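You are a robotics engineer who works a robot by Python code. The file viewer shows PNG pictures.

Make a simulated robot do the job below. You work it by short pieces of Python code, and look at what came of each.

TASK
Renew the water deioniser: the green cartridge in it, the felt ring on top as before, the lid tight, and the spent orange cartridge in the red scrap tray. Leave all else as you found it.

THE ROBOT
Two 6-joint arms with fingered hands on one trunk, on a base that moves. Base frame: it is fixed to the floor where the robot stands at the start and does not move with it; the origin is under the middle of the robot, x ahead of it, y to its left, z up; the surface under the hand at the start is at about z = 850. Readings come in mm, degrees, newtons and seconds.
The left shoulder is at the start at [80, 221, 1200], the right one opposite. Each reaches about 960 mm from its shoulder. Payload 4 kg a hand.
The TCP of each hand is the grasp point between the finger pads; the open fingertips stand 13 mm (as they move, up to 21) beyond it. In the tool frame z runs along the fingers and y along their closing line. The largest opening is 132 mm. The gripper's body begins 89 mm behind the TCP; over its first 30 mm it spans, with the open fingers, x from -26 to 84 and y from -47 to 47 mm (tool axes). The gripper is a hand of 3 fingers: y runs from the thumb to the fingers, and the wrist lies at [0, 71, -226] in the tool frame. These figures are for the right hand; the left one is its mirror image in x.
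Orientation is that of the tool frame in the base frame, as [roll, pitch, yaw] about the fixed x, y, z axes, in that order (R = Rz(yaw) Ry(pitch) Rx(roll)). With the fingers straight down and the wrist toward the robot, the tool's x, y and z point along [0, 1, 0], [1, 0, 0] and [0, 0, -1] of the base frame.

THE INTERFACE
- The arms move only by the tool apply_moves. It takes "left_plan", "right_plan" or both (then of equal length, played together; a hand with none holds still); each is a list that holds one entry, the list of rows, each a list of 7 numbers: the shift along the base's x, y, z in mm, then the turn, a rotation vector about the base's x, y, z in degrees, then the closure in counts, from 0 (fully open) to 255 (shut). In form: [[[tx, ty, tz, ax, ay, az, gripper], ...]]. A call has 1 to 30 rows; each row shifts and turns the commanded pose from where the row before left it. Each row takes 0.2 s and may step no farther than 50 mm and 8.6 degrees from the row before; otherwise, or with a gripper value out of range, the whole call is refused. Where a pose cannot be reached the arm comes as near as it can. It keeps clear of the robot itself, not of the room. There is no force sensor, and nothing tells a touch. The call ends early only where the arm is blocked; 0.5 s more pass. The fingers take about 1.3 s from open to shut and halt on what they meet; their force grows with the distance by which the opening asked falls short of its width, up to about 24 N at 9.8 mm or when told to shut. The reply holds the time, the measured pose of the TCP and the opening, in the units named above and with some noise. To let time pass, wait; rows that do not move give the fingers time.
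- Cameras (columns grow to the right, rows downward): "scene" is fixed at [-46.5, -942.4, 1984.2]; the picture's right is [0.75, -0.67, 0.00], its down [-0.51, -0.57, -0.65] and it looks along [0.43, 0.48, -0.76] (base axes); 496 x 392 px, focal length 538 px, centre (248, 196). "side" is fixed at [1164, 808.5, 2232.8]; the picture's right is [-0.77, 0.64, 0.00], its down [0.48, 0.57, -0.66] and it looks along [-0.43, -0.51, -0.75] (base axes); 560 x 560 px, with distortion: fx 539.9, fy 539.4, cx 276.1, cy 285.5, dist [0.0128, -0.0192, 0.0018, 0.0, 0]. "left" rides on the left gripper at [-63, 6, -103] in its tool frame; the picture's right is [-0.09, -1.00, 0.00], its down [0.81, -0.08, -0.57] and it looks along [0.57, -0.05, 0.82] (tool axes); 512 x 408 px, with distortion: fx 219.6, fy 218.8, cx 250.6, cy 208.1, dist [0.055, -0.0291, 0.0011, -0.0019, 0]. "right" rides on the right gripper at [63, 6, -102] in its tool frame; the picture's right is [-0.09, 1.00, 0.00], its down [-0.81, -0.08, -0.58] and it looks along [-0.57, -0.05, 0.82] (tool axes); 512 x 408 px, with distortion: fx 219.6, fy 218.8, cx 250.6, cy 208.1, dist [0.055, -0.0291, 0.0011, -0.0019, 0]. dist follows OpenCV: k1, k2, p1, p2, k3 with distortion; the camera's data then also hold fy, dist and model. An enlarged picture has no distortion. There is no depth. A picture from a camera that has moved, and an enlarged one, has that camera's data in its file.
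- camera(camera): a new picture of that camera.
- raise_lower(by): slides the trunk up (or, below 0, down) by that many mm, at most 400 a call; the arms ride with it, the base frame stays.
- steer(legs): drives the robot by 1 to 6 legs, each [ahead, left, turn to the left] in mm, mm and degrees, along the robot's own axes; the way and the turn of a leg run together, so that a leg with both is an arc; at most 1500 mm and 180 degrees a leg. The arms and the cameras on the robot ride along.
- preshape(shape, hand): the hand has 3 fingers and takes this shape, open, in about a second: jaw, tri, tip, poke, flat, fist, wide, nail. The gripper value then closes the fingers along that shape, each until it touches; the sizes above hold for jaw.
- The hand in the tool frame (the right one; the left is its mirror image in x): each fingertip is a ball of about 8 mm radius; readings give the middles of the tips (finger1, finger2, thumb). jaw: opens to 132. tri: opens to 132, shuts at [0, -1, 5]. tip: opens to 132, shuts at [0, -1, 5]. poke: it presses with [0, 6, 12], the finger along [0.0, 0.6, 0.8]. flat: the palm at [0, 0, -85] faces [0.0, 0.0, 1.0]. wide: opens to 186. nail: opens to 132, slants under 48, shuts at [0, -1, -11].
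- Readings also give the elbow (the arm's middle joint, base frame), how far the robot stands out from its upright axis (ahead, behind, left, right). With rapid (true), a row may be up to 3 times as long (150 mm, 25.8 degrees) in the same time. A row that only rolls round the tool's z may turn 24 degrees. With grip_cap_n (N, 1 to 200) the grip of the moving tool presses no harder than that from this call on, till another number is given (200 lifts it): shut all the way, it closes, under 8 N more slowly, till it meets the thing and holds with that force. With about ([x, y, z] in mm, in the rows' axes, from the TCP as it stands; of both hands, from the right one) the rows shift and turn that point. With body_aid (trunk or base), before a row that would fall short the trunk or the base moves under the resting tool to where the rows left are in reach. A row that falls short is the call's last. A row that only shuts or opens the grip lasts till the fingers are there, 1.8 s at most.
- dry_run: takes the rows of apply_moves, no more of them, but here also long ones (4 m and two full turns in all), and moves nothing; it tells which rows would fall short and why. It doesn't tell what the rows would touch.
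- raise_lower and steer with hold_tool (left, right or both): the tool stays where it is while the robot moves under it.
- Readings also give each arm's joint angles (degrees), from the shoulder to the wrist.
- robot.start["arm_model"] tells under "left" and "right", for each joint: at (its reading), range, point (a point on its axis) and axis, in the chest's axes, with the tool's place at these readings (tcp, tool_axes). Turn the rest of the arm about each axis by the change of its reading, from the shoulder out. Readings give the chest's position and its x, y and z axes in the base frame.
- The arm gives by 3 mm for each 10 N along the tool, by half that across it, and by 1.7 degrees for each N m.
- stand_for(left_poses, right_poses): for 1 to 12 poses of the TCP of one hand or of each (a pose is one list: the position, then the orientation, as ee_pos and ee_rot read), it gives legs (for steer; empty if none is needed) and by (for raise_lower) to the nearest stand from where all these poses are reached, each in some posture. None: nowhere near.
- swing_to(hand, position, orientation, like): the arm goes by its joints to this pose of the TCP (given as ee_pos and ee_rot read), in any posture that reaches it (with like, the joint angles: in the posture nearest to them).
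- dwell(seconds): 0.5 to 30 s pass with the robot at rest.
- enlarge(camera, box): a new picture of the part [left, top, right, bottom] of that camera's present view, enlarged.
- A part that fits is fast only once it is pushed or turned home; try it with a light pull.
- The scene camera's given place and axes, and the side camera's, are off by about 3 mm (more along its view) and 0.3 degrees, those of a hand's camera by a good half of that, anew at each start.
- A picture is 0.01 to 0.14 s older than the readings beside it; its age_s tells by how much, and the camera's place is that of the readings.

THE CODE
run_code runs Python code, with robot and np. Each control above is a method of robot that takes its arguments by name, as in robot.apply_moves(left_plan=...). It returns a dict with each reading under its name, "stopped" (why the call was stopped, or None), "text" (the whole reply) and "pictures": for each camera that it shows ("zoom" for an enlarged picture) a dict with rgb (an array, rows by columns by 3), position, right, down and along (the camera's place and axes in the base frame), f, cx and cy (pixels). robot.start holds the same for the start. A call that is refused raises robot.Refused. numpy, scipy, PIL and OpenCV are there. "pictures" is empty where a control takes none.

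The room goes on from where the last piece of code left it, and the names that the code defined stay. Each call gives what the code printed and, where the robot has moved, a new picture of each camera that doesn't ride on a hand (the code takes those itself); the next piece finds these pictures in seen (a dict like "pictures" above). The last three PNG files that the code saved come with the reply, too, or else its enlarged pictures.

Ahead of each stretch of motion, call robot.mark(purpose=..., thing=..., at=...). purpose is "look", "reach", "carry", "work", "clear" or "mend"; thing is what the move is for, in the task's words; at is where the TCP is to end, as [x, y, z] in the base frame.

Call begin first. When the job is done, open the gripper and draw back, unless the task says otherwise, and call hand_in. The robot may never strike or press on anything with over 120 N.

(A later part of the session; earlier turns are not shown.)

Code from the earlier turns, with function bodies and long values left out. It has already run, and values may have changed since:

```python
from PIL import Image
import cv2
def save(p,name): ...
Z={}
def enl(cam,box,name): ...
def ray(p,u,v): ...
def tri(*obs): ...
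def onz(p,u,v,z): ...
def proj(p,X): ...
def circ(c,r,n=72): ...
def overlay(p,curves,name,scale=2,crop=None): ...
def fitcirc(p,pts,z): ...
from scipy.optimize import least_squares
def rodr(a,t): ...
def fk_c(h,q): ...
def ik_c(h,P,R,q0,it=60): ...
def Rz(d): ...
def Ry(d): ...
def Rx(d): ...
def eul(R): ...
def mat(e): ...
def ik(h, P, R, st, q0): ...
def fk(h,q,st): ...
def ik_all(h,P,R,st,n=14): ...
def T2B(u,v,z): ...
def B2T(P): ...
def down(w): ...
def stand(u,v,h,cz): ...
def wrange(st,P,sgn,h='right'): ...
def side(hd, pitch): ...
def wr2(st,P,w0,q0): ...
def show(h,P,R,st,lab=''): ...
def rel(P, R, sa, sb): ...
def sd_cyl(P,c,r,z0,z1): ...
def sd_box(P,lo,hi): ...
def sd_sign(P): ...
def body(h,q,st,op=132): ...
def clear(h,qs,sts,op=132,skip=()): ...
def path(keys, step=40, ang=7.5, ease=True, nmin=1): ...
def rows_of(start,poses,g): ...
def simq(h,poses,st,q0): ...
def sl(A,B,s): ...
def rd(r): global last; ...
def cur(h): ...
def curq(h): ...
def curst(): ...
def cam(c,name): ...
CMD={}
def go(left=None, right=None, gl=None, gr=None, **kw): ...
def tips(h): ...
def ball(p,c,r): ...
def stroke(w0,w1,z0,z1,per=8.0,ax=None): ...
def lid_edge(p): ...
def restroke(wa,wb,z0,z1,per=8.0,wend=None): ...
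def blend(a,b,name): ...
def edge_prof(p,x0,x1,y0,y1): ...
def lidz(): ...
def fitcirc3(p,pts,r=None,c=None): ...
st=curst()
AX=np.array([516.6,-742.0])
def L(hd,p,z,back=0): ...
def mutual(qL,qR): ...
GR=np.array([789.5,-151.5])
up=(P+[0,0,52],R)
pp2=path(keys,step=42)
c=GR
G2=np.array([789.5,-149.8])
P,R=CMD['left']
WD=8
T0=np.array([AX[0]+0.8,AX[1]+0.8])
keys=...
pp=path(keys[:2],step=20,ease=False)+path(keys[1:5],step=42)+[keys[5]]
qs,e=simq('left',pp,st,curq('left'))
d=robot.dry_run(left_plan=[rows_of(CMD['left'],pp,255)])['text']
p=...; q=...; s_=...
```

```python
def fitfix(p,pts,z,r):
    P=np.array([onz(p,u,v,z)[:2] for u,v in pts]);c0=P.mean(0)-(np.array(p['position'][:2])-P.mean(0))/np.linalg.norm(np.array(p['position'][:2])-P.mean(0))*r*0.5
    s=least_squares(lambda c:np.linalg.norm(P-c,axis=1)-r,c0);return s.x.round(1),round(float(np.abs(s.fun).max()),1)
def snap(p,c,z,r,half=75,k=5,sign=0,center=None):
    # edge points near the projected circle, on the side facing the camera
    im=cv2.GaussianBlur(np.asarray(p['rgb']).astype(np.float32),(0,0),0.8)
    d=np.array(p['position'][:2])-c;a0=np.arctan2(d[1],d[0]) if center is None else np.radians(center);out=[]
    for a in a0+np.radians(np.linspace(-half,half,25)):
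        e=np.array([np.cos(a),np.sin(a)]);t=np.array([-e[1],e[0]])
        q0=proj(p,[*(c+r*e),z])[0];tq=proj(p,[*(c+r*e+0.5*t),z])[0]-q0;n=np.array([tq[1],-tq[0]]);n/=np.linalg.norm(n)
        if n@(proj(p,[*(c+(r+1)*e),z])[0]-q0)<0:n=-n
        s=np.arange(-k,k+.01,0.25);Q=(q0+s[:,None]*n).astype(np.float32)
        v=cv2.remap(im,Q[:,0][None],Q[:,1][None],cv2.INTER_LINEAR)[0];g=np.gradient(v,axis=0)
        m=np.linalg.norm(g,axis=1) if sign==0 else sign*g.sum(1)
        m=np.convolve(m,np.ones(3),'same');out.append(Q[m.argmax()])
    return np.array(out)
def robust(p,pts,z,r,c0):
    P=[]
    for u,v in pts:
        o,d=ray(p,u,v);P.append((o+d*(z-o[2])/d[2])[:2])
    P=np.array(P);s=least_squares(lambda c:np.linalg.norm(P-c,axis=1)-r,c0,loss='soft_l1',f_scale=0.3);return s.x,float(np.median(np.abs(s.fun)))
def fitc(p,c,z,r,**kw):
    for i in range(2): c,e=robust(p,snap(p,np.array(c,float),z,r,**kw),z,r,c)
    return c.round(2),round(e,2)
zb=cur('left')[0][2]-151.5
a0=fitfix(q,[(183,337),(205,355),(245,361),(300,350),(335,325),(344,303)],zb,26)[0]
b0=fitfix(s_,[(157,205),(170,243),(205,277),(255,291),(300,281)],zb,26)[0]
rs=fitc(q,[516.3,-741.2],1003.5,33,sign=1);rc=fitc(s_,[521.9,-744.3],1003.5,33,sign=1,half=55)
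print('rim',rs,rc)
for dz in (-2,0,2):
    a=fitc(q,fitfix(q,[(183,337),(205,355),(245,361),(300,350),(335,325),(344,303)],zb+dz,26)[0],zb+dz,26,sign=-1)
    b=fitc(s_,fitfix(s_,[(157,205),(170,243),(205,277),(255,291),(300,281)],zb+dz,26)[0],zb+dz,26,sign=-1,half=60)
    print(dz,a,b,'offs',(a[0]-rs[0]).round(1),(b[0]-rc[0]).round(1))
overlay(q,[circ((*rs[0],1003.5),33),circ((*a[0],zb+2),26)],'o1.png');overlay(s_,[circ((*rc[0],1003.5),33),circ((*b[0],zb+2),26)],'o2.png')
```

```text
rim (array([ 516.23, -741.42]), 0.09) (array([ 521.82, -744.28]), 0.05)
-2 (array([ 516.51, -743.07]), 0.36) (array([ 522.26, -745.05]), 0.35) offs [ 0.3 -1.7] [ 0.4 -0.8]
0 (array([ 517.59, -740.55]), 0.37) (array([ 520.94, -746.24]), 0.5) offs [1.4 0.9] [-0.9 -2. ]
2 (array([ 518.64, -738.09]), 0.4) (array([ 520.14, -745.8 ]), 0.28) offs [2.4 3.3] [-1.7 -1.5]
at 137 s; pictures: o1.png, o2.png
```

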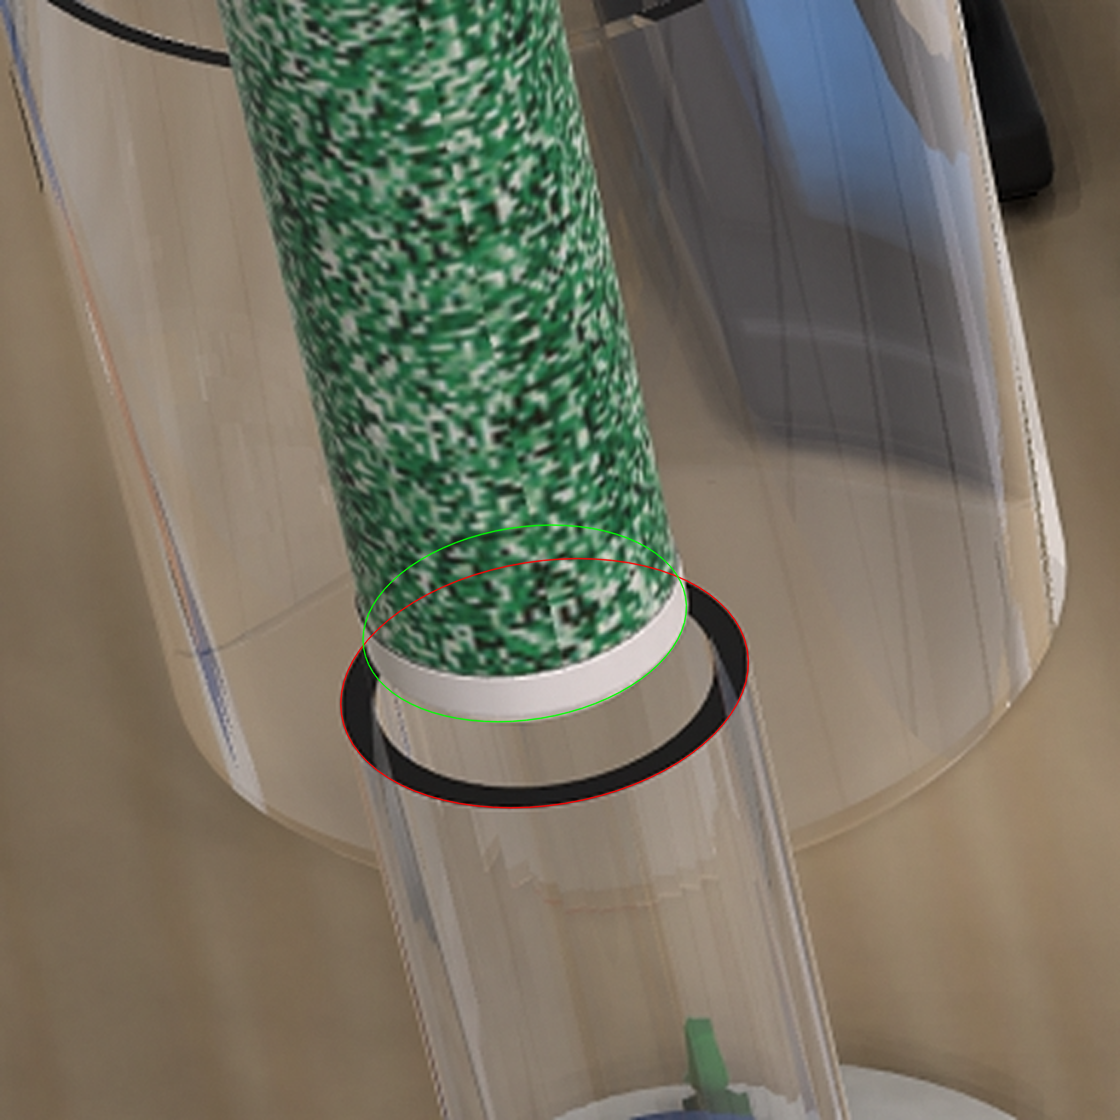

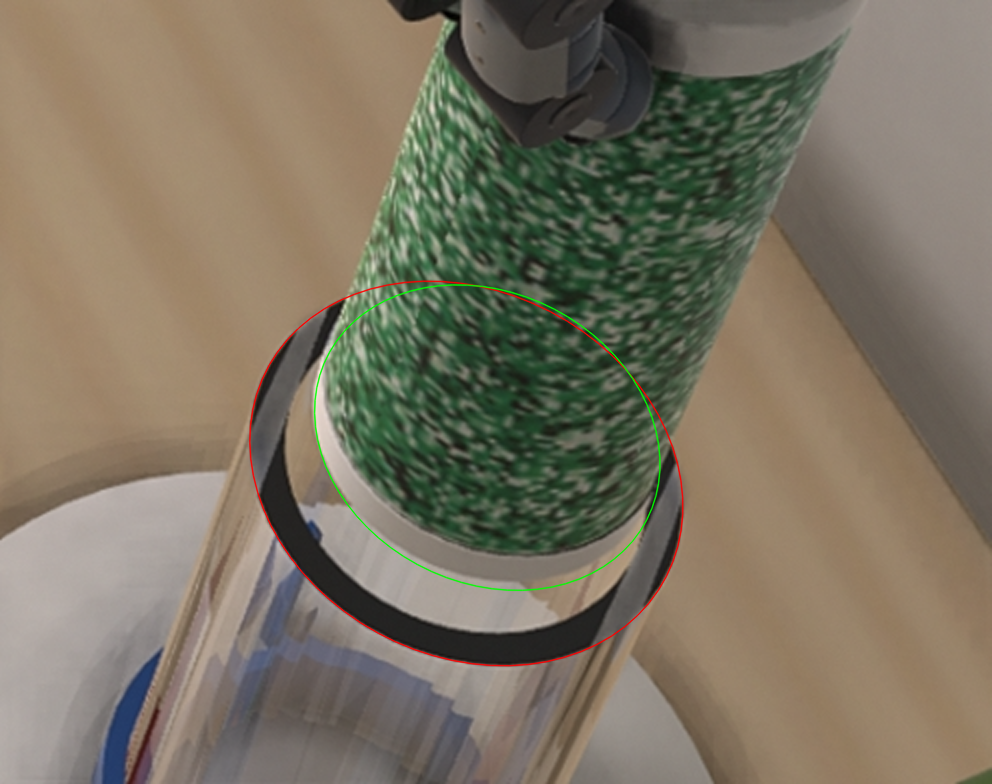

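```python
P,R=CMD['left'];P=P+[-0.3,0.6,0]
r=go(left=[(P+[0,0,dz],R) for dz in (-5,-11,-17,-23)],gl=255)
q=enl('side',[115,150,165,200],'g3')
```

```text
t 138.7 stopped None
left [ 516.7 -742.3 1142.4] [-1.800e+02 -1.000e-01 -1.029e+02] op 44.3 q [-32, 56, 0, 61, -24, -84, -145]
right [ 405.6 -990.5 1132.8] [ 179.9   -0.3 -155.9] op 69.0 q [11, 43, 0, 86, 159, 93, 26]
base [-107.4, -378.2, -21.3] chest [-102.0, -382.9, 1428.8]
left err [-0.4 -1.7 -2.6] [-0.1  0.   0.3]
g3 {'position': array([1164. ,  808.5, 2232.8]), 'right': array([-0.7652,  0.6438,  0.    ]), 'down': array([ 0.4823,  0.5732, -0.6624]), 'along': array([-0.4265, -0.5069, -0.7491]), 'f': 6037.4, 'cx': 1801.0, 'cy': 1517.4, 'age_s': 0.026, 'rgb': (560, 560, 3)}
at 139 s; pictures: scene, side, g3.png
```

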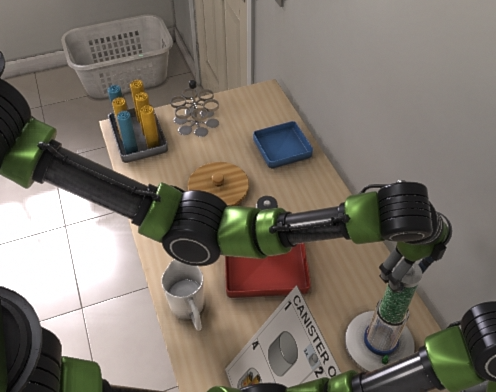

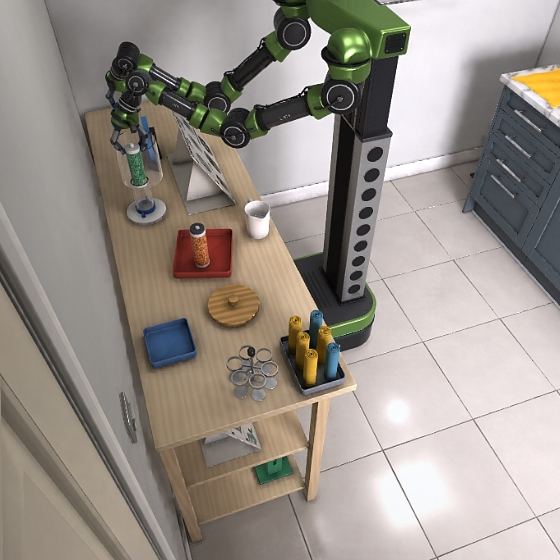

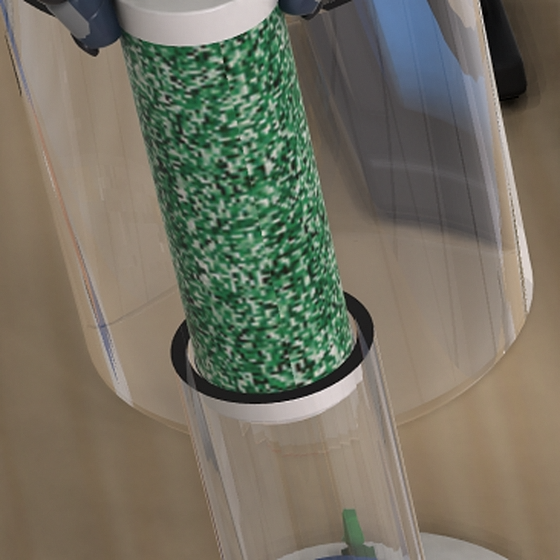

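```python
P,R=CMD['left']
pp=[(np.array([P[0]+0.6*s,P[1]+0.6*s,z]),R) for s,z in zip(np.linspace(0,1,8),(1130,1108,1085,1063,1045,1034,1028,1024.5))]
r=go(left=pp,gl=255)
p=enl('left',[130,60,400,330],'g1');q=enl('side',[115,150,175,230],'g3')
```

```text
t 140.7 stopped None
left [ 516.1 -742.  1025.5] [-179.9   -0.3 -102.9] op 44.4 q [-31, 50, 0, 52, -26, -71, -139]
right [ 405.2 -990.4 1132.9] [ 179.9   -0.2 -155.9] op 69.0 q [11, 43, 0, 86, 159, 93, 26]
base [-107.4, -378.2, -21.3] chest [-103.3, -382.1, 1428.6]
left err [-1.6 -2.   1. ] [-0.3 -0.   0.3]
g1 {'position': array([ 525.2, -679.8, 1128.6]), 'right': array([ 0.9911, -0.1333, -0.    ]), 'down': array([-0.1087, -0.808 ,  0.5791]), 'along': array([-0.0773, -0.5739, -0.8153]), 'f': 337.3, 'cx': 234.0, 'cy': 224.5, 'age_s': 0.016, 'rgb': (410, 512, 3)}
g3 {'position': array([1164. ,  808.5, 2232.8]), 'right': array([-0.7652,  0.6438,  0.    ]), 'down': array([ 0.4823,  0.5732, -0.6624]), 'along': array([-0.4265, -0.5069, -0.7491]), 'f': 3773.4, 'cx': 1195.6, 'cy': 948.3, 'age_s': 0.018, 'rgb': (560, 560, 3)}
at 141 s; pictures: scene, side, g1.png, g3.png
```

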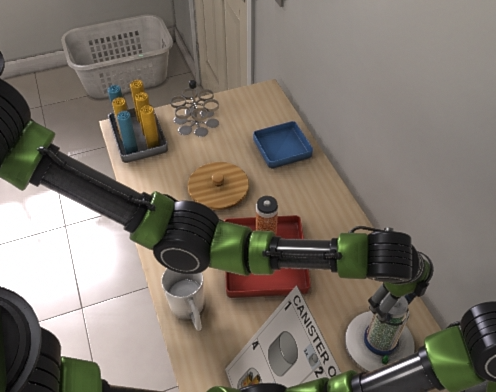

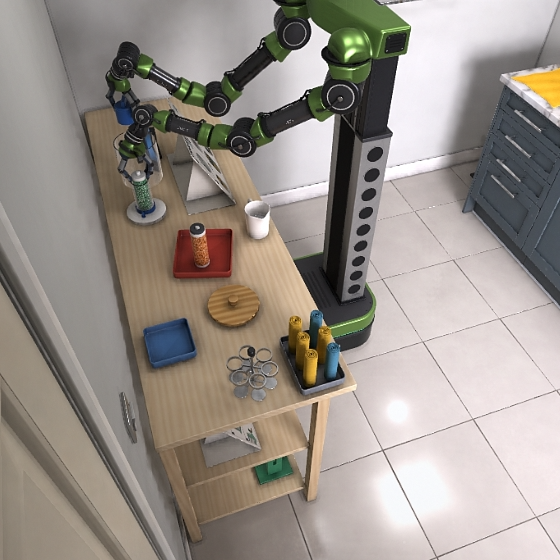

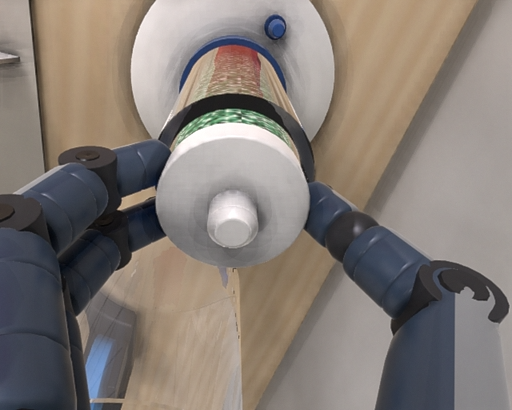

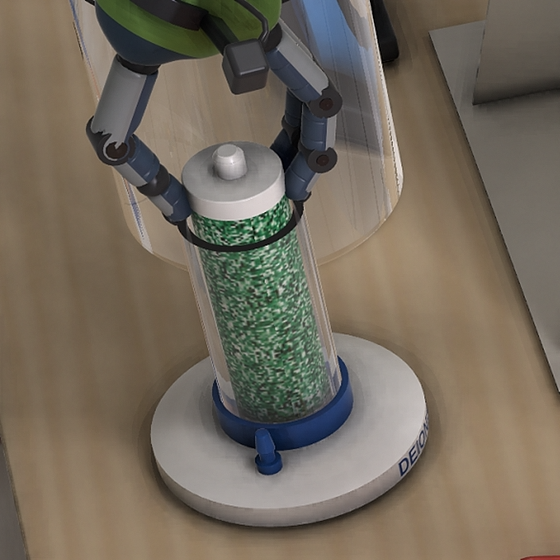

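```python
P,R=CMD['left']
robot.mark(purpose='clear',thing='green cartridge',at=[float(P[0]),float(P[1]),1076])
up=(P+[0,0,52],R)
pp=[(P,R),(P+[0,0,10],R),(P+[0,0,30],R),up]
O2=np.array([509.8,-374.8]);WR=24
keys=[up,(P+[0,55,76],down(11)),(np.array([O2[0],O2[1]-60,1085.]),down(WR-2)),(np.array([*O2,1058.]),down(WR))]
pp2=path(keys,step=42)
qs,e=simq('left',pp+pp2,st,curq('left'));print(len(pp2),e,qs[-1].round(),clear('left',qs,st,op=90,skip=('green',)))
r=go(left=pp,gl=95)
robot.mark(purpose='reach',thing='felt ring',at=[*map(float,O2),1022.5])
r=go(left=pp2,gl=np.linspace(95,110,len(pp2)))
p=enl('left',[170,90,330,250],'g1');q=enl('side',[120,160,156,196],'green_side');s_=enl('scene',[365,275,425,335],'green_scene')
c=O2
overlay(p,[circ((*c,1019),25),circ((*c,1011),26),circ((*c,854),26),circ((*c,1024),5)],'o1.png')
```

```text
11 0.0 [  -3.   17.    0.  115.  -17.  -95. -160.] {'deio': (16, 0, 0), 'jug': (62, 12, 14), 'sign': (75, 0, 12), 'wall': (86, 0, 2)}
t 143.3 stopped None
left [ 516.3 -739.7 1076.3] [ 1.800e+02 -1.000e-01 -1.031e+02] op 80.6 q [-31, 52, 0, 58, -25, -78, -142]
right [ 405.5 -990.4 1132.8] [ 179.9   -0.3 -155.9] op 69.0 q [11, 43, 0, 85, 159, 93, 26]
base [-107.4, -378.2, -21.3] chest [-103.0, -381.9, 1428.5]
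left err [-1.4  0.3 -0.2] [-0.1  0.   0.1]
t 146.4 stopped None
left [ 510.1 -374.8 1058.4] [-180.    -0.2  -87.5] op 75.3 q [-3, 17, 0, 115, -17, -95, -160]
right [ 405.4 -989.2 1133.3] [ 179.9   -0.3 -155.9] op 68.7 q [11, 43, 0, 85, 159, 93, 26]
base [-107.4, -378.2, -21.3] chest [-103.0, -381.4, 1428.9]
left err [0.3 0.  0.4] [-0.2 -0.  -0.3]
g1 {'position': array([ 501.8, -311.4, 1161.3]), 'right': array([9.906e-01, 1.367e-01, 5.000e-04]), 'down': array([ 0.1113, -0.8087,  0.5777]), 'along': array([ 0.0793, -0.5721, -0.8163]), 'f': 565.3, 'cx': 256.9, 'cy': 301.5, 'age_s': 0.045, 'rgb': (410, 512, 3)}
green_side {'position': array([1164. ,  808.5, 2232.8]), 'right': array([-0.7652,  0.6438,  0.    ]), 'down': array([ 0.4823,  0.5732, -0.6624]), 'along': array([-0.4265, -0.5069, -0.7491]), 'f': 8370.1, 'cx': 2420.6, 'cy': 1949.1, 'age_s': 0.015, 'rgb': (560, 560, 3)}
green_scene {'position': array([ -46.5, -942.4, 1984.2]), 'right': array([ 0.7463, -0.6656,  0.    ]), 'down': array([-0.508 , -0.5696, -0.6462]), 'along': array([ 0.4301,  0.4822, -0.7632]), 'f': 3518.2, 'cx': -712.4, 'cy': -516.1, 'age_s': 0.017, 'rgb': (392, 496, 3)}
at 146 s; pictures: scene, side, green_side.png, green_scene.png, o1.png
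```

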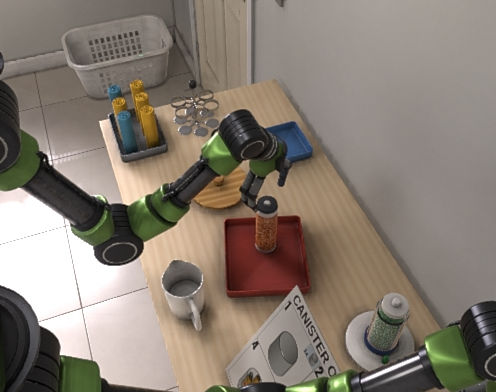

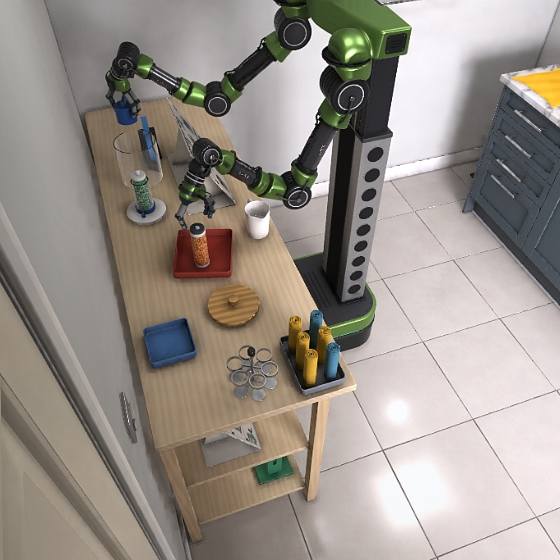

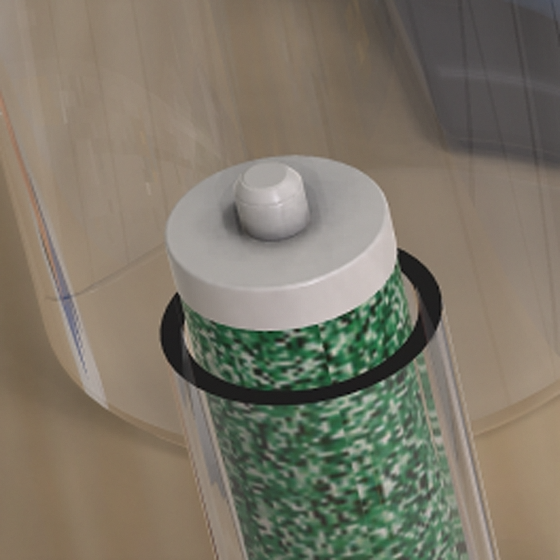

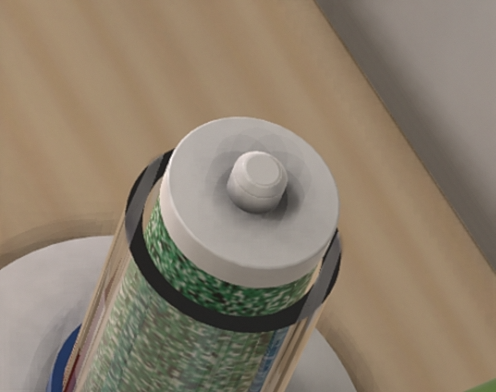

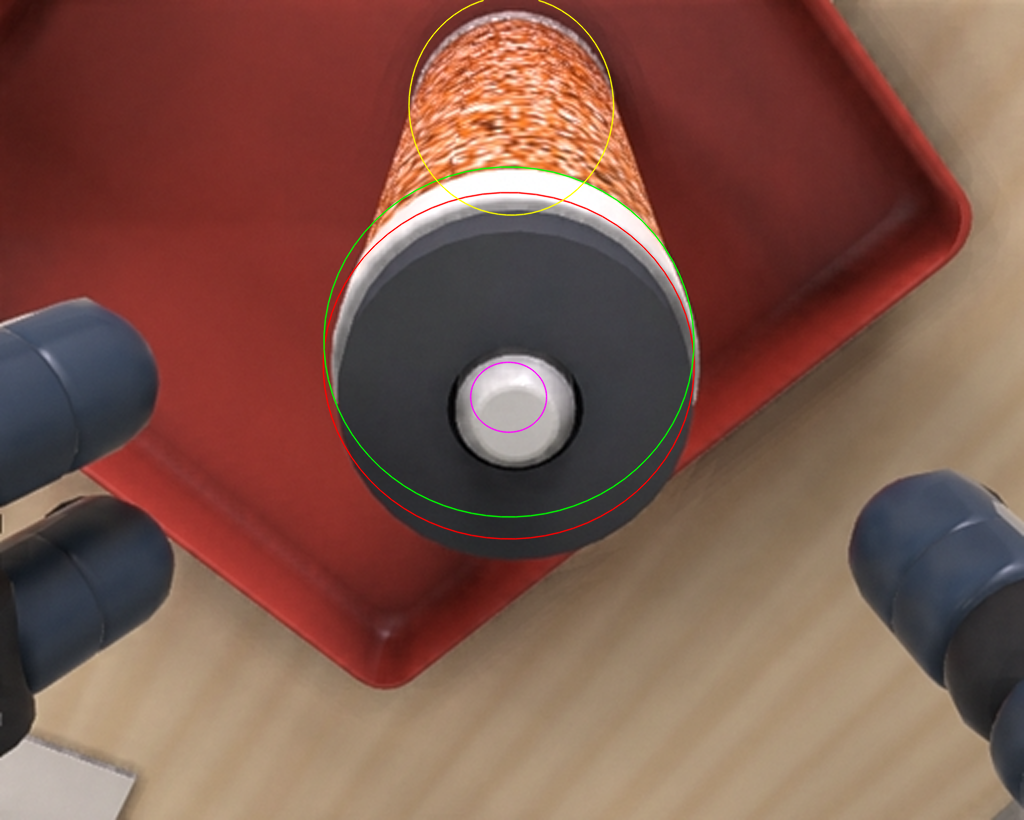

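```python
cr=fitc(p,[511.3,-379.1],1019,24.4,half=100,center=-82,sign=1,k=4);print(cr)
print(fitcirc(p,[(168.5,192),(190,137),(257,115.5),(322,135),(346,192),(325,251),(257,280),(190,251)],1019))
O3=np.array([511.2,-379.0]);R=down(WR)
pp=[(np.array([*(O2+(O3-O2)*s),z]),R) for s,z in ((0.5,1048),(0.9,1036),(1,1028),(1,1024.3))]
r=go(left=pp,gl=[112,116,120,120])
p=enl('left',[150,100,350,300],'g1');q=enl('side',[172,205,222,255],'g3')
print(last['left_fingertips'],[t.round(1) for t in tips('left')])
overlay(p,[circ((*O3,1019),24.4),circ((*O3,1011),26)]+[ball(p,t,8) for t in tips('left')],'o1.png')
```

```text
(array([ 511.27, -378.81]), 0.08)
(array([ 511.2, -378.5]), np.float64(24.7), array([-0.4,  0.7, -0.7,  0.6, -0.4, -0. ,  0.3, -0.2]))
t 147.7 stopped None
left [ 510.4 -380.8 1024.7] [179.9  -0.2 -87.5] op 69.1 q [-4, 15, 0, 112, -17, -90, -158]
right [ 405.3 -989.3 1133.2] [ 179.9   -0.3 -155.9] op 68.7 q [11, 43, 0, 85, 159, 93, 26]
base [-107.4, -378.2, -21.3] chest [-103.0, -381.5, 1428.9]
left err [-0.8 -1.8  0.4] [-0.2  0.1 -0.3]
g1 {'position': array([ 503.9, -317.2, 1126.2]), 'right': array([ 9.905e-01,  1.375e-01, -3.000e-04]), 'down': array([ 0.1124, -0.8081,  0.5783]), 'along': array([ 0.0793, -0.5728, -0.8158]), 'f': 452.7, 'cx': 256.5, 'cy': 221.3, 'age_s': 0.024, 'rgb': (410, 512, 3)}
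g3 {'position': array([1164. ,  808.5, 2232.8]), 'right': array([-0.7652,  0.6438,  0.    ]), 'down': array([ 0.4823,  0.5732, -0.6624]), 'along': array([-0.4265, -0.5069, -0.7491]), 'f': 6037.4, 'cx': 1164.4, 'cy': 901.4, 'age_s': 0.027, 'rgb': (560, 560, 3)}
[[-12.2, 42.5, 4.8], [11.7, 43.3, 5.2], [-0.2, -43.2, 4.5]] [array([ 467.4, -370.5, 1019.9]), array([ 467.6, -394.4, 1019.6]), array([ 553.5, -378.7, 1020.1])]
at 148 s; pictures: scene, side, g1.png, g3.png, o1.png
```

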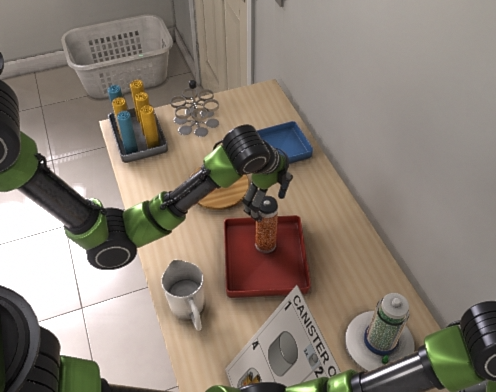

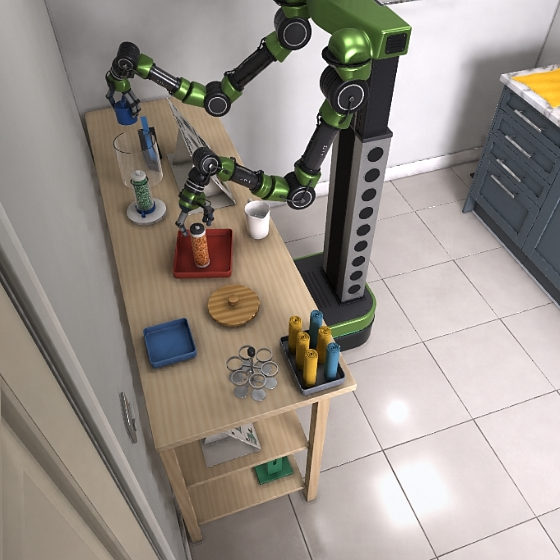

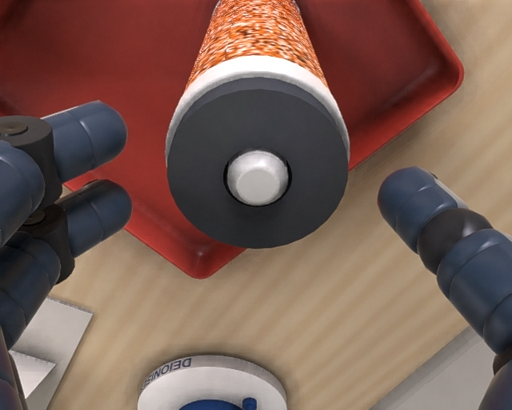

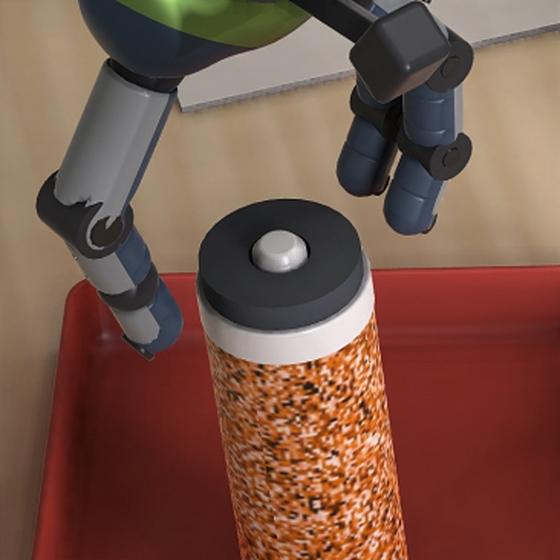

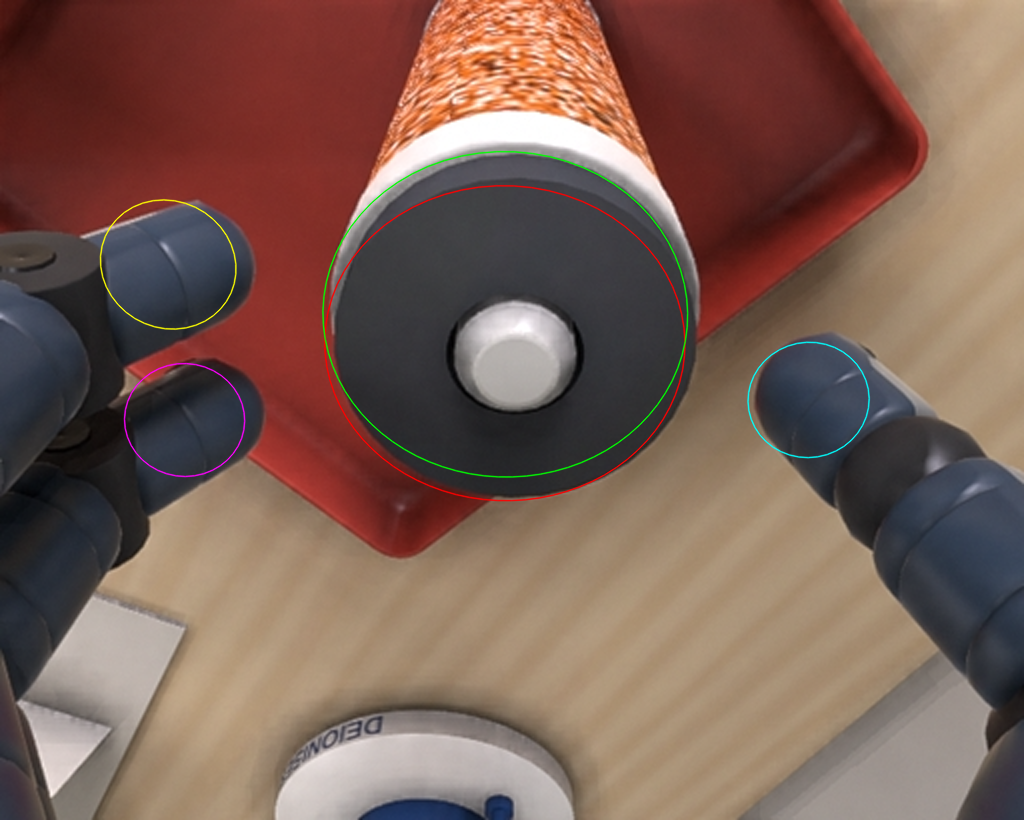

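```python
th=tri((p,406,197),(q,160,324));f2=tri((p,96,133),(q,409,211));f1=tri((p,103,209),(q,361,173));rg=tri((p,257.5,177.5),(q,280,250))
print(th,f1,f2,rg)
g=(th[0]+(f1[0]+f2[0])/2)/2;print('grasp centre - ring top',g-rg[0])
overlay(q,[ball(q,t,8) for t in (th[0],f1[0],f2[0])]+[circ(rg[0],24.6),circ(rg[0]-[0,0,8],24.6),circ(rg[0]-[0,0,8],26)],'o1.png')
```

```text
(array([ 553.3, -376.3, 1020. ]), [1.5, 1.5]) (array([ 469.2, -394.4, 1017.4]), [1.1, 1.1]) (array([ 468.2, -371.3, 1016.8]), [1.2, 1.2]) (array([ 511.6, -373.2, 1026. ]), [0.8, 0.8])
grasp centre - ring top [-0.6   -6.375 -7.45 ]
at 148 s; pictures: o1.png
```

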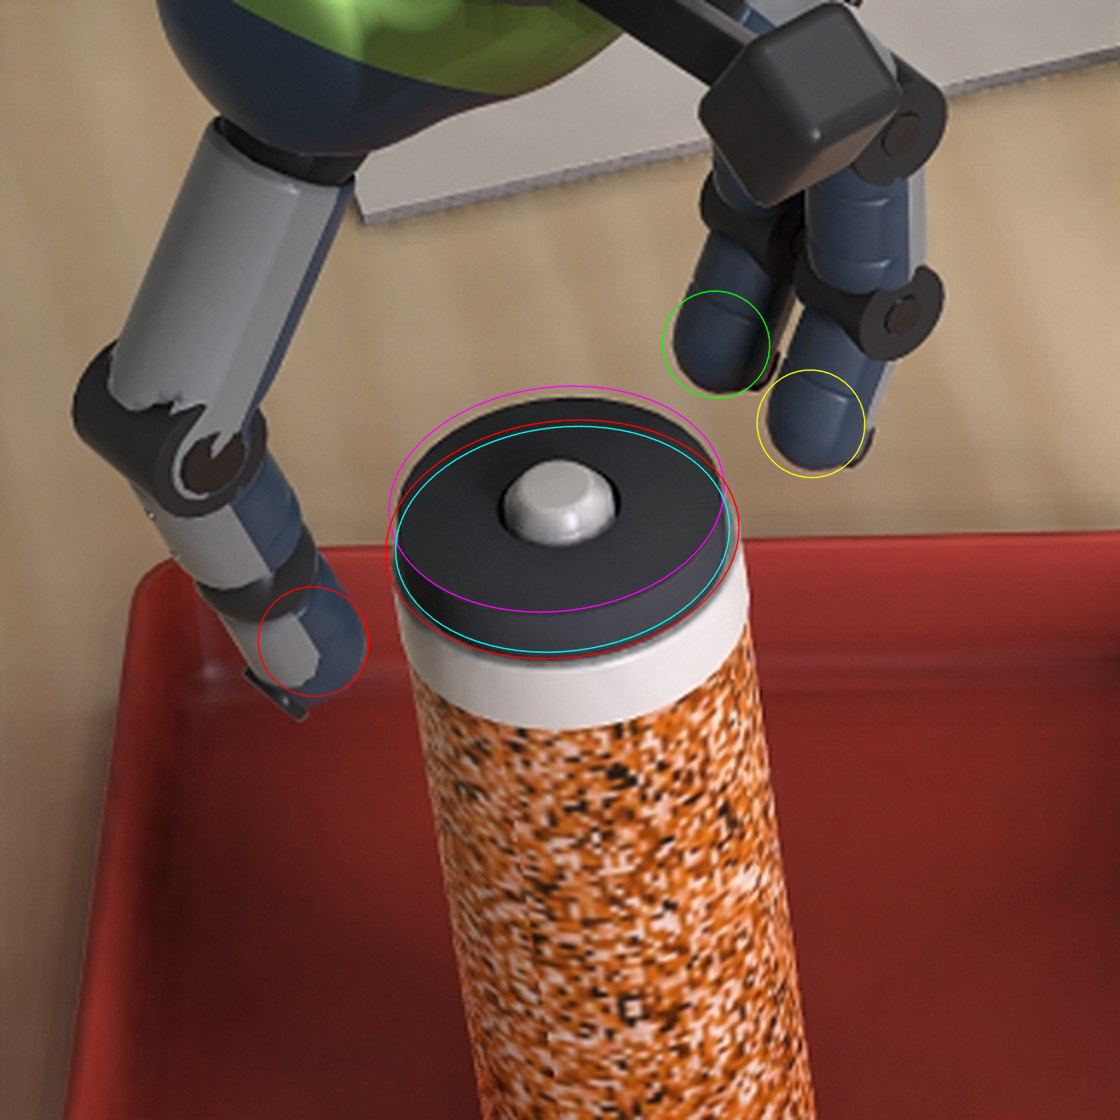

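```python
s_=enl('scene',[232,170,302,230],'g2')
Image.fromarray(cv2.resize(np.asarray(s_['rgb']).astype(np.uint8),None,fx=2,fy=2,interpolation=cv2.INTER_CUBIC)).save('o1.png')
```

```text
g2 {'position': array([ -46.5, -942.4, 1984.2]), 'right': array([ 0.7463, -0.6656,  0.    ]), 'down': array([-0.508 , -0.5696, -0.6462]), 'along': array([ 0.4301,  0.4822, -0.7632]), 'f': 3518.2, 'cx': 123.9, 'cy': 169.9, 'age_s': 0.029, 'rgb': (392, 496, 3)}
at 148 s; pictures: g2.png, o1.png
```

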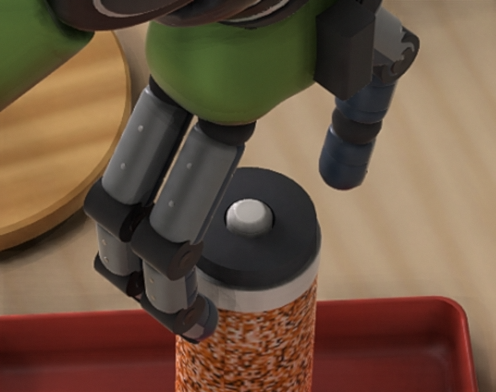

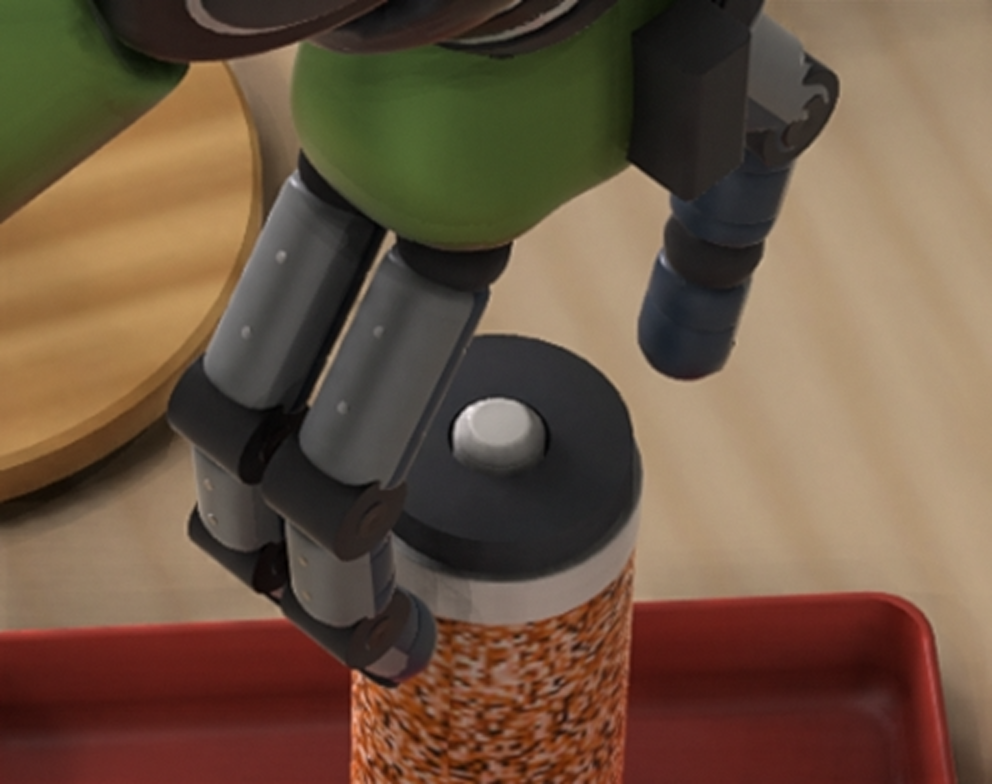

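```python
th=tri((s_,342.5,168),(q,160,324));f1=tri((s_,196,319),(q,361,173));rg=tri((s_,249.5,219.5),(q,280,252.5))
print(th,f1,rg);print(th[0]-rg[0],f1[0]-rg[0])
print('nipple top',tri((s_,249,210),(q,279,242))[0]-rg[0])
print('ring',fitcirc(q,[(199,262),(215,221),(282,199),(335,210),(360,243),(340,284),(277,307),(222,296)],rg[0][2]))
```

```text
(array([ 554.5, -380.8, 1016.5]), [4.1, 4.1]) (array([ 470. , -396.7, 1016.1]), [2.9, 2.9]) (array([ 511.5, -378.9, 1020.7]), [3.2, 3.2])
[43.  -1.9 -4.2] [-41.5 -17.8  -4.6]
nipple top [0.2 0.6 4.7]
ring (array([ 509.4, -377. ]), np.float64(23.9), array([-0.4,  0.6, -0.4, -0. ,  0.2, -0. , -0.1,  0.1]))
at 148 s; pictures: none, as the robot has not moved
```

```python
P,R=CMD['left'];P=P+[0,3.4,2.5]
r=go(left=[(P,R),(P,R),(P,R)],gl=[135,135,255],grip_cap_n=6)
print(last['left_fingertips'])
p=enl('left',[150,100,350,300],'g1');q=enl('side',[172,205,222,255],'g3');s_=enl('scene',[232,170,302,230],'g2')
```

```text
t 149.8 stopped None
left [ 510.7 -376.8 1026.1] [-180.    -0.2  -87.5] op 41.1 q [-3, 15, 0, 113, -17, -90, -159]
right [ 405.4 -989.3 1133.1] [ 179.9   -0.3 -155.9] op 68.7 q [11, 43, 0, 85, 159, 93, 26]
base [-107.4, -378.2, -21.3] chest [-102.9, -381.5, 1428.9]
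left err [-0.5 -1.2 -0.7] [-0.2 -0.  -0.3]
[[-11.9, 29.3, 5.2], [12.3, 28.6, 5.3], [0.2, -29.5, 3.9]]
g1 {'position': array([ 503.2, -313.5, 1128.4]), 'right': array([ 9.906e-01,  1.369e-01, -6.000e-04]), 'down': array([ 0.1121, -0.8088,  0.5774]), 'along': array([ 0.0785, -0.572 , -0.8165]), 'f': 452.7, 'cx': 256.5, 'cy': 221.3, 'age_s': 0.033, 'rgb': (410, 512, 3)}
g3 {'position': array([1164. ,  808.5, 2232.8]), 'right': array([-0.7652,  0.6438,  0.    ]), 'down': array([ 0.4823,  0.5732, -0.6624]), 'along': array([-0.4265, -0.5069, -0.7491]), 'f': 6037.4, 'cx': 1164.4, 'cy': 901.4, 'age_s': 0.036, 'rgb': (560, 560, 3)}
g2 {'position': array([ -46.5, -942.4, 1984.2]), 'right': array([ 0.7463, -0.6656,  0.    ]), 'down': array([-0.508 , -0.5696, -0.6462]), 'along': array([ 0.4301,  0.4822, -0.7632]), 'f': 3518.2, 'cx': 123.9, 'cy': 169.9, 'age_s': 0.038, 'rgb': (392, 496, 3)}
at 150 s; pictures: scene, side, g1.png, g3.png, g2.png
```

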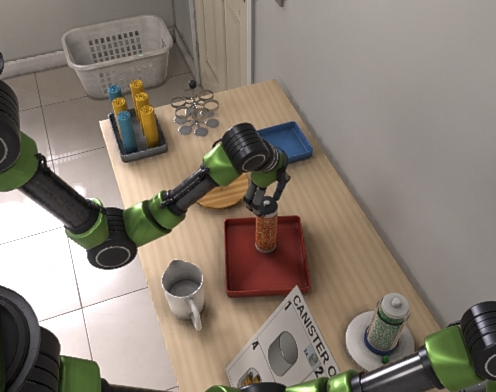

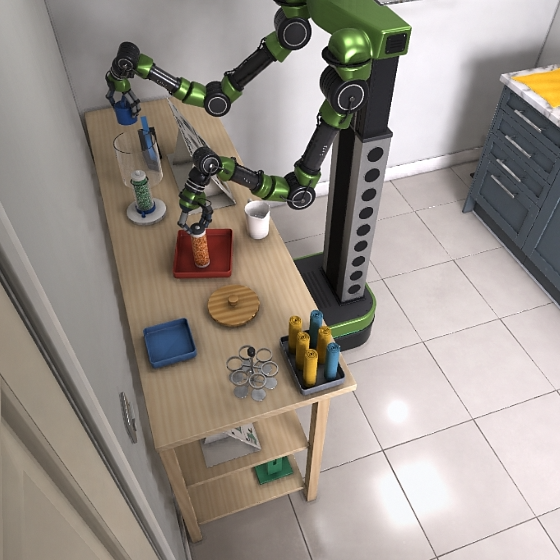

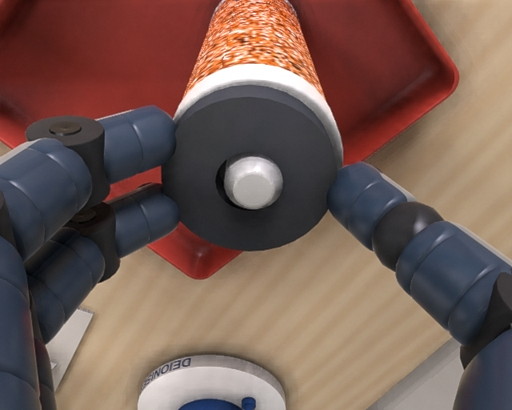

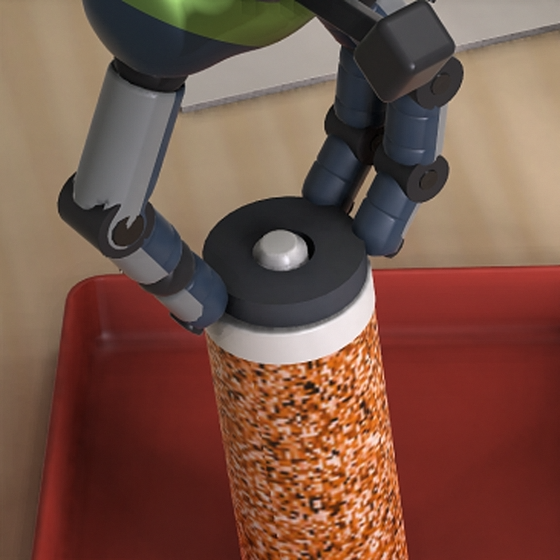

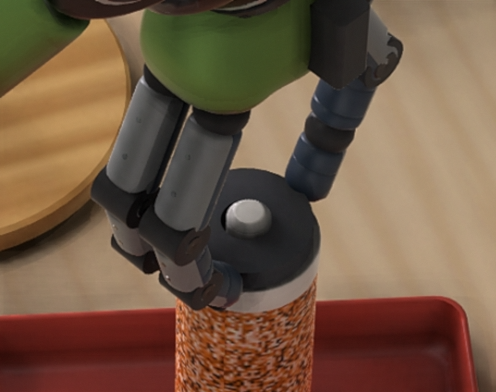

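```python
RINGM=cur('left');P,R=CMD['left']
robot.mark(purpose='carry',thing='felt ring',at=[float(AX[0]),float(AX[1]),1047])
r=go(left=[(P+[0.6,0,dz],R) for dz in (3,8,16,26)],gl=255)
p=enl('left',[150,100,350,300],'ringgrip');q=enl('side',[172,200,222,250],'g3')
```

```text
t 151.3 stopped None
left [ 512.5 -376.6 1051.8] [-180.    -0.2  -87.5] op 40.7 q [-3, 17, 0, 114, -17, -94, -160]
right [ 405.3 -989.3 1133.2] [ 179.9   -0.3 -155.9] op 68.7 q [11, 43, 0, 85, 159, 93, 26]
base [-107.4, -378.2, -21.3] chest [-103.0, -381.5, 1428.9]
left err [ 0.7 -1.  -1. ] [-0.2 -0.  -0.3]
ringgrip {'position': array([ 504.7, -312.9, 1154.2]), 'right': array([ 0.9905,  0.1369, -0.    ]), 'down': array([ 0.1117, -0.8078,  0.5789]), 'along': array([ 0.0792, -0.5734, -0.8154]), 'f': 452.7, 'cx': 256.5, 'cy': 221.3, 'age_s': 0.045, 'rgb': (410, 512, 3)}
g3 {'position': array([1164. ,  808.5, 2232.8]), 'right': array([-0.7652,  0.6438,  0.    ]), 'down': array([ 0.4823,  0.5732, -0.6624]), 'along': array([-0.4265, -0.5069, -0.7491]), 'f': 6037.4, 'cx': 1164.4, 'cy': 957.4, 'age_s': 0.014, 'rgb': (560, 560, 3)}
at 151 s; pictures: scene, side, ringgrip.png, g3.png
```

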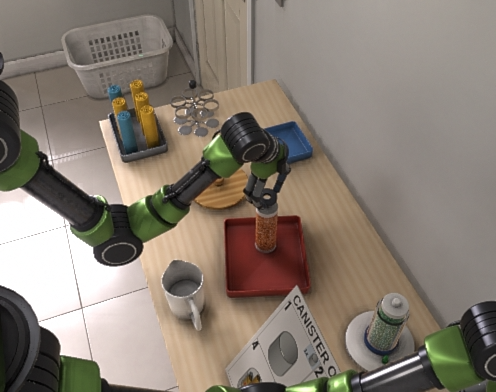

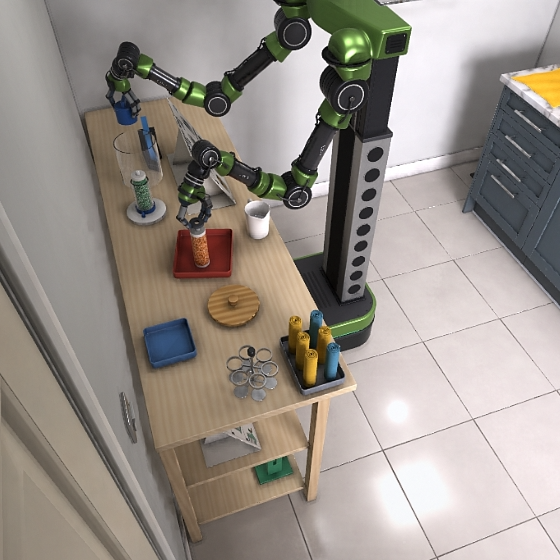

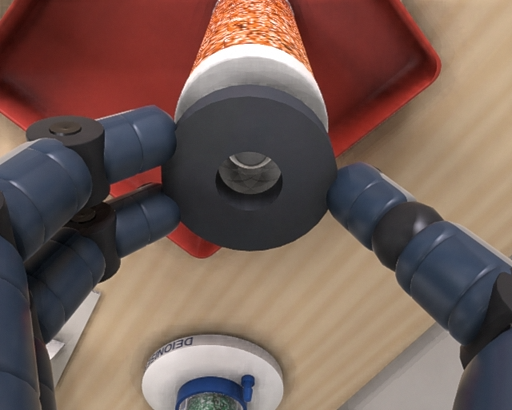

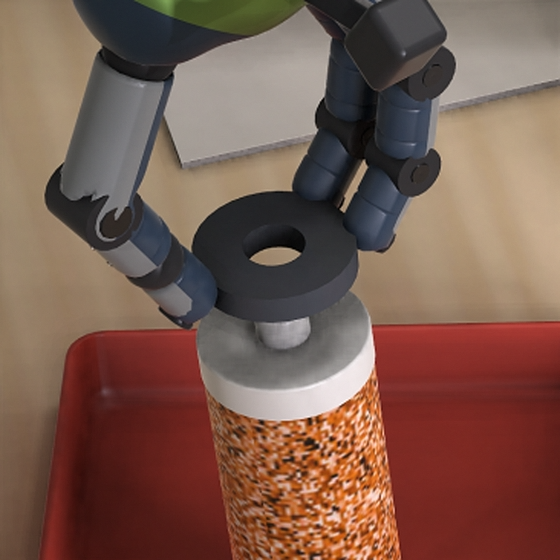

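```python
gs,gc=Z['green_side'],Z['green_scene']
NIP=tri((gs,268,179),(gc,260,167));print('nipple top',NIP)
capS=fitc(gs,[515.9,-740.9],1032.5,26,half=80,center=-113,k=6);capC=fitc(gc,[521.5,-744],1032.5,26,half=80,center=20,k=5);print(capS,capC)
P,R=CMD['left'];T1=np.array([518.0,-740.6])
keys=[(P,R),(np.array([P[0],P[1]-70,1088.]),down(21)),(np.array([T1[0],T1[1]+60,1092.]),down(10)),(np.array([*T1,1080.]),down(8))]
pp=path(keys,step=38)+[(np.array([*T1,1070.]),down(8)),(np.array([*T1,1066.]),down(8))]
qs,e=simq('left',pp,st,curq('left'));print(len(pp),e,clear('left',qs,st,op=45,skip=('green',)))
r=go(left=pp,gl=255)
p=enl('left',[150,100,350,300],'g1');q=enl('side',[115,150,160,195],'g3');s_=enl('scene',[365,265,425,325],'g2')
```

```text
nipple top (array([ 518.8, -742.6, 1045. ]), [3.1, 3.1])
(array([ 517.36, -739.68]), 0.12) (array([ 520.71, -745.08]), 0.15)
13 0.0 {'deio': (7, 12, 0), 'jug': (62, 0, 14), 'sign': (98, 12, 12), 'wall': (100, 10, 7)}
t 155.1 stopped None
left [ 517.6 -741.8 1064.5] [ 179.8   -0.2 -103.2] op 40.5 q [-31, 52, 0, 56, -25, -76, -141]
right [ 405.2 -991.2 1133.9] [ 179.9   -0.2 -155.9] op 68.7 q [11, 43, 0, 86, 159, 93, 26]
base [-107.4, -378.2, -21.3] chest [-102.7, -382.3, 1428.3]
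left err [-0.4 -1.2 -1.5] [-0.1  0.2 -0. ]
g1 {'position': array([ 528.1, -678.9, 1167. ]), 'right': array([ 0.9908, -0.1358, -0.0035]), 'down': array([-0.109 , -0.8099,  0.5763]), 'along': array([-0.0811, -0.5706, -0.8172]), 'f': 452.7, 'cx': 256.5, 'cy': 221.3, 'age_s': 0.014, 'rgb': (410, 512, 3)}
g3 {'position': array([1164. ,  808.5, 2232.8]), 'right': array([-0.7652,  0.6438,  0.    ]), 'down': array([ 0.4823,  0.5732, -0.6624]), 'along': array([-0.4265, -0.5069, -0.7491]), 'f': 6708.3, 'cx': 2001.2, 'cy': 1686.0, 'age_s': 0.017, 'rgb': (560, 560, 3)}
g2 {'position': array([ -46.5, -942.4, 1984.2]), 'right': array([ 0.7463, -0.6656,  0.    ]), 'down': array([-0.508 , -0.5696, -0.6462]), 'along': array([ 0.4301,  0.4822, -0.7632]), 'f': 3518.2, 'cx': -712.4, 'cy': -450.8, 'age_s': 0.019, 'rgb': (392, 496, 3)}
at 155 s; pictures: scene, side, g1.png, g3.png, g2.png
```

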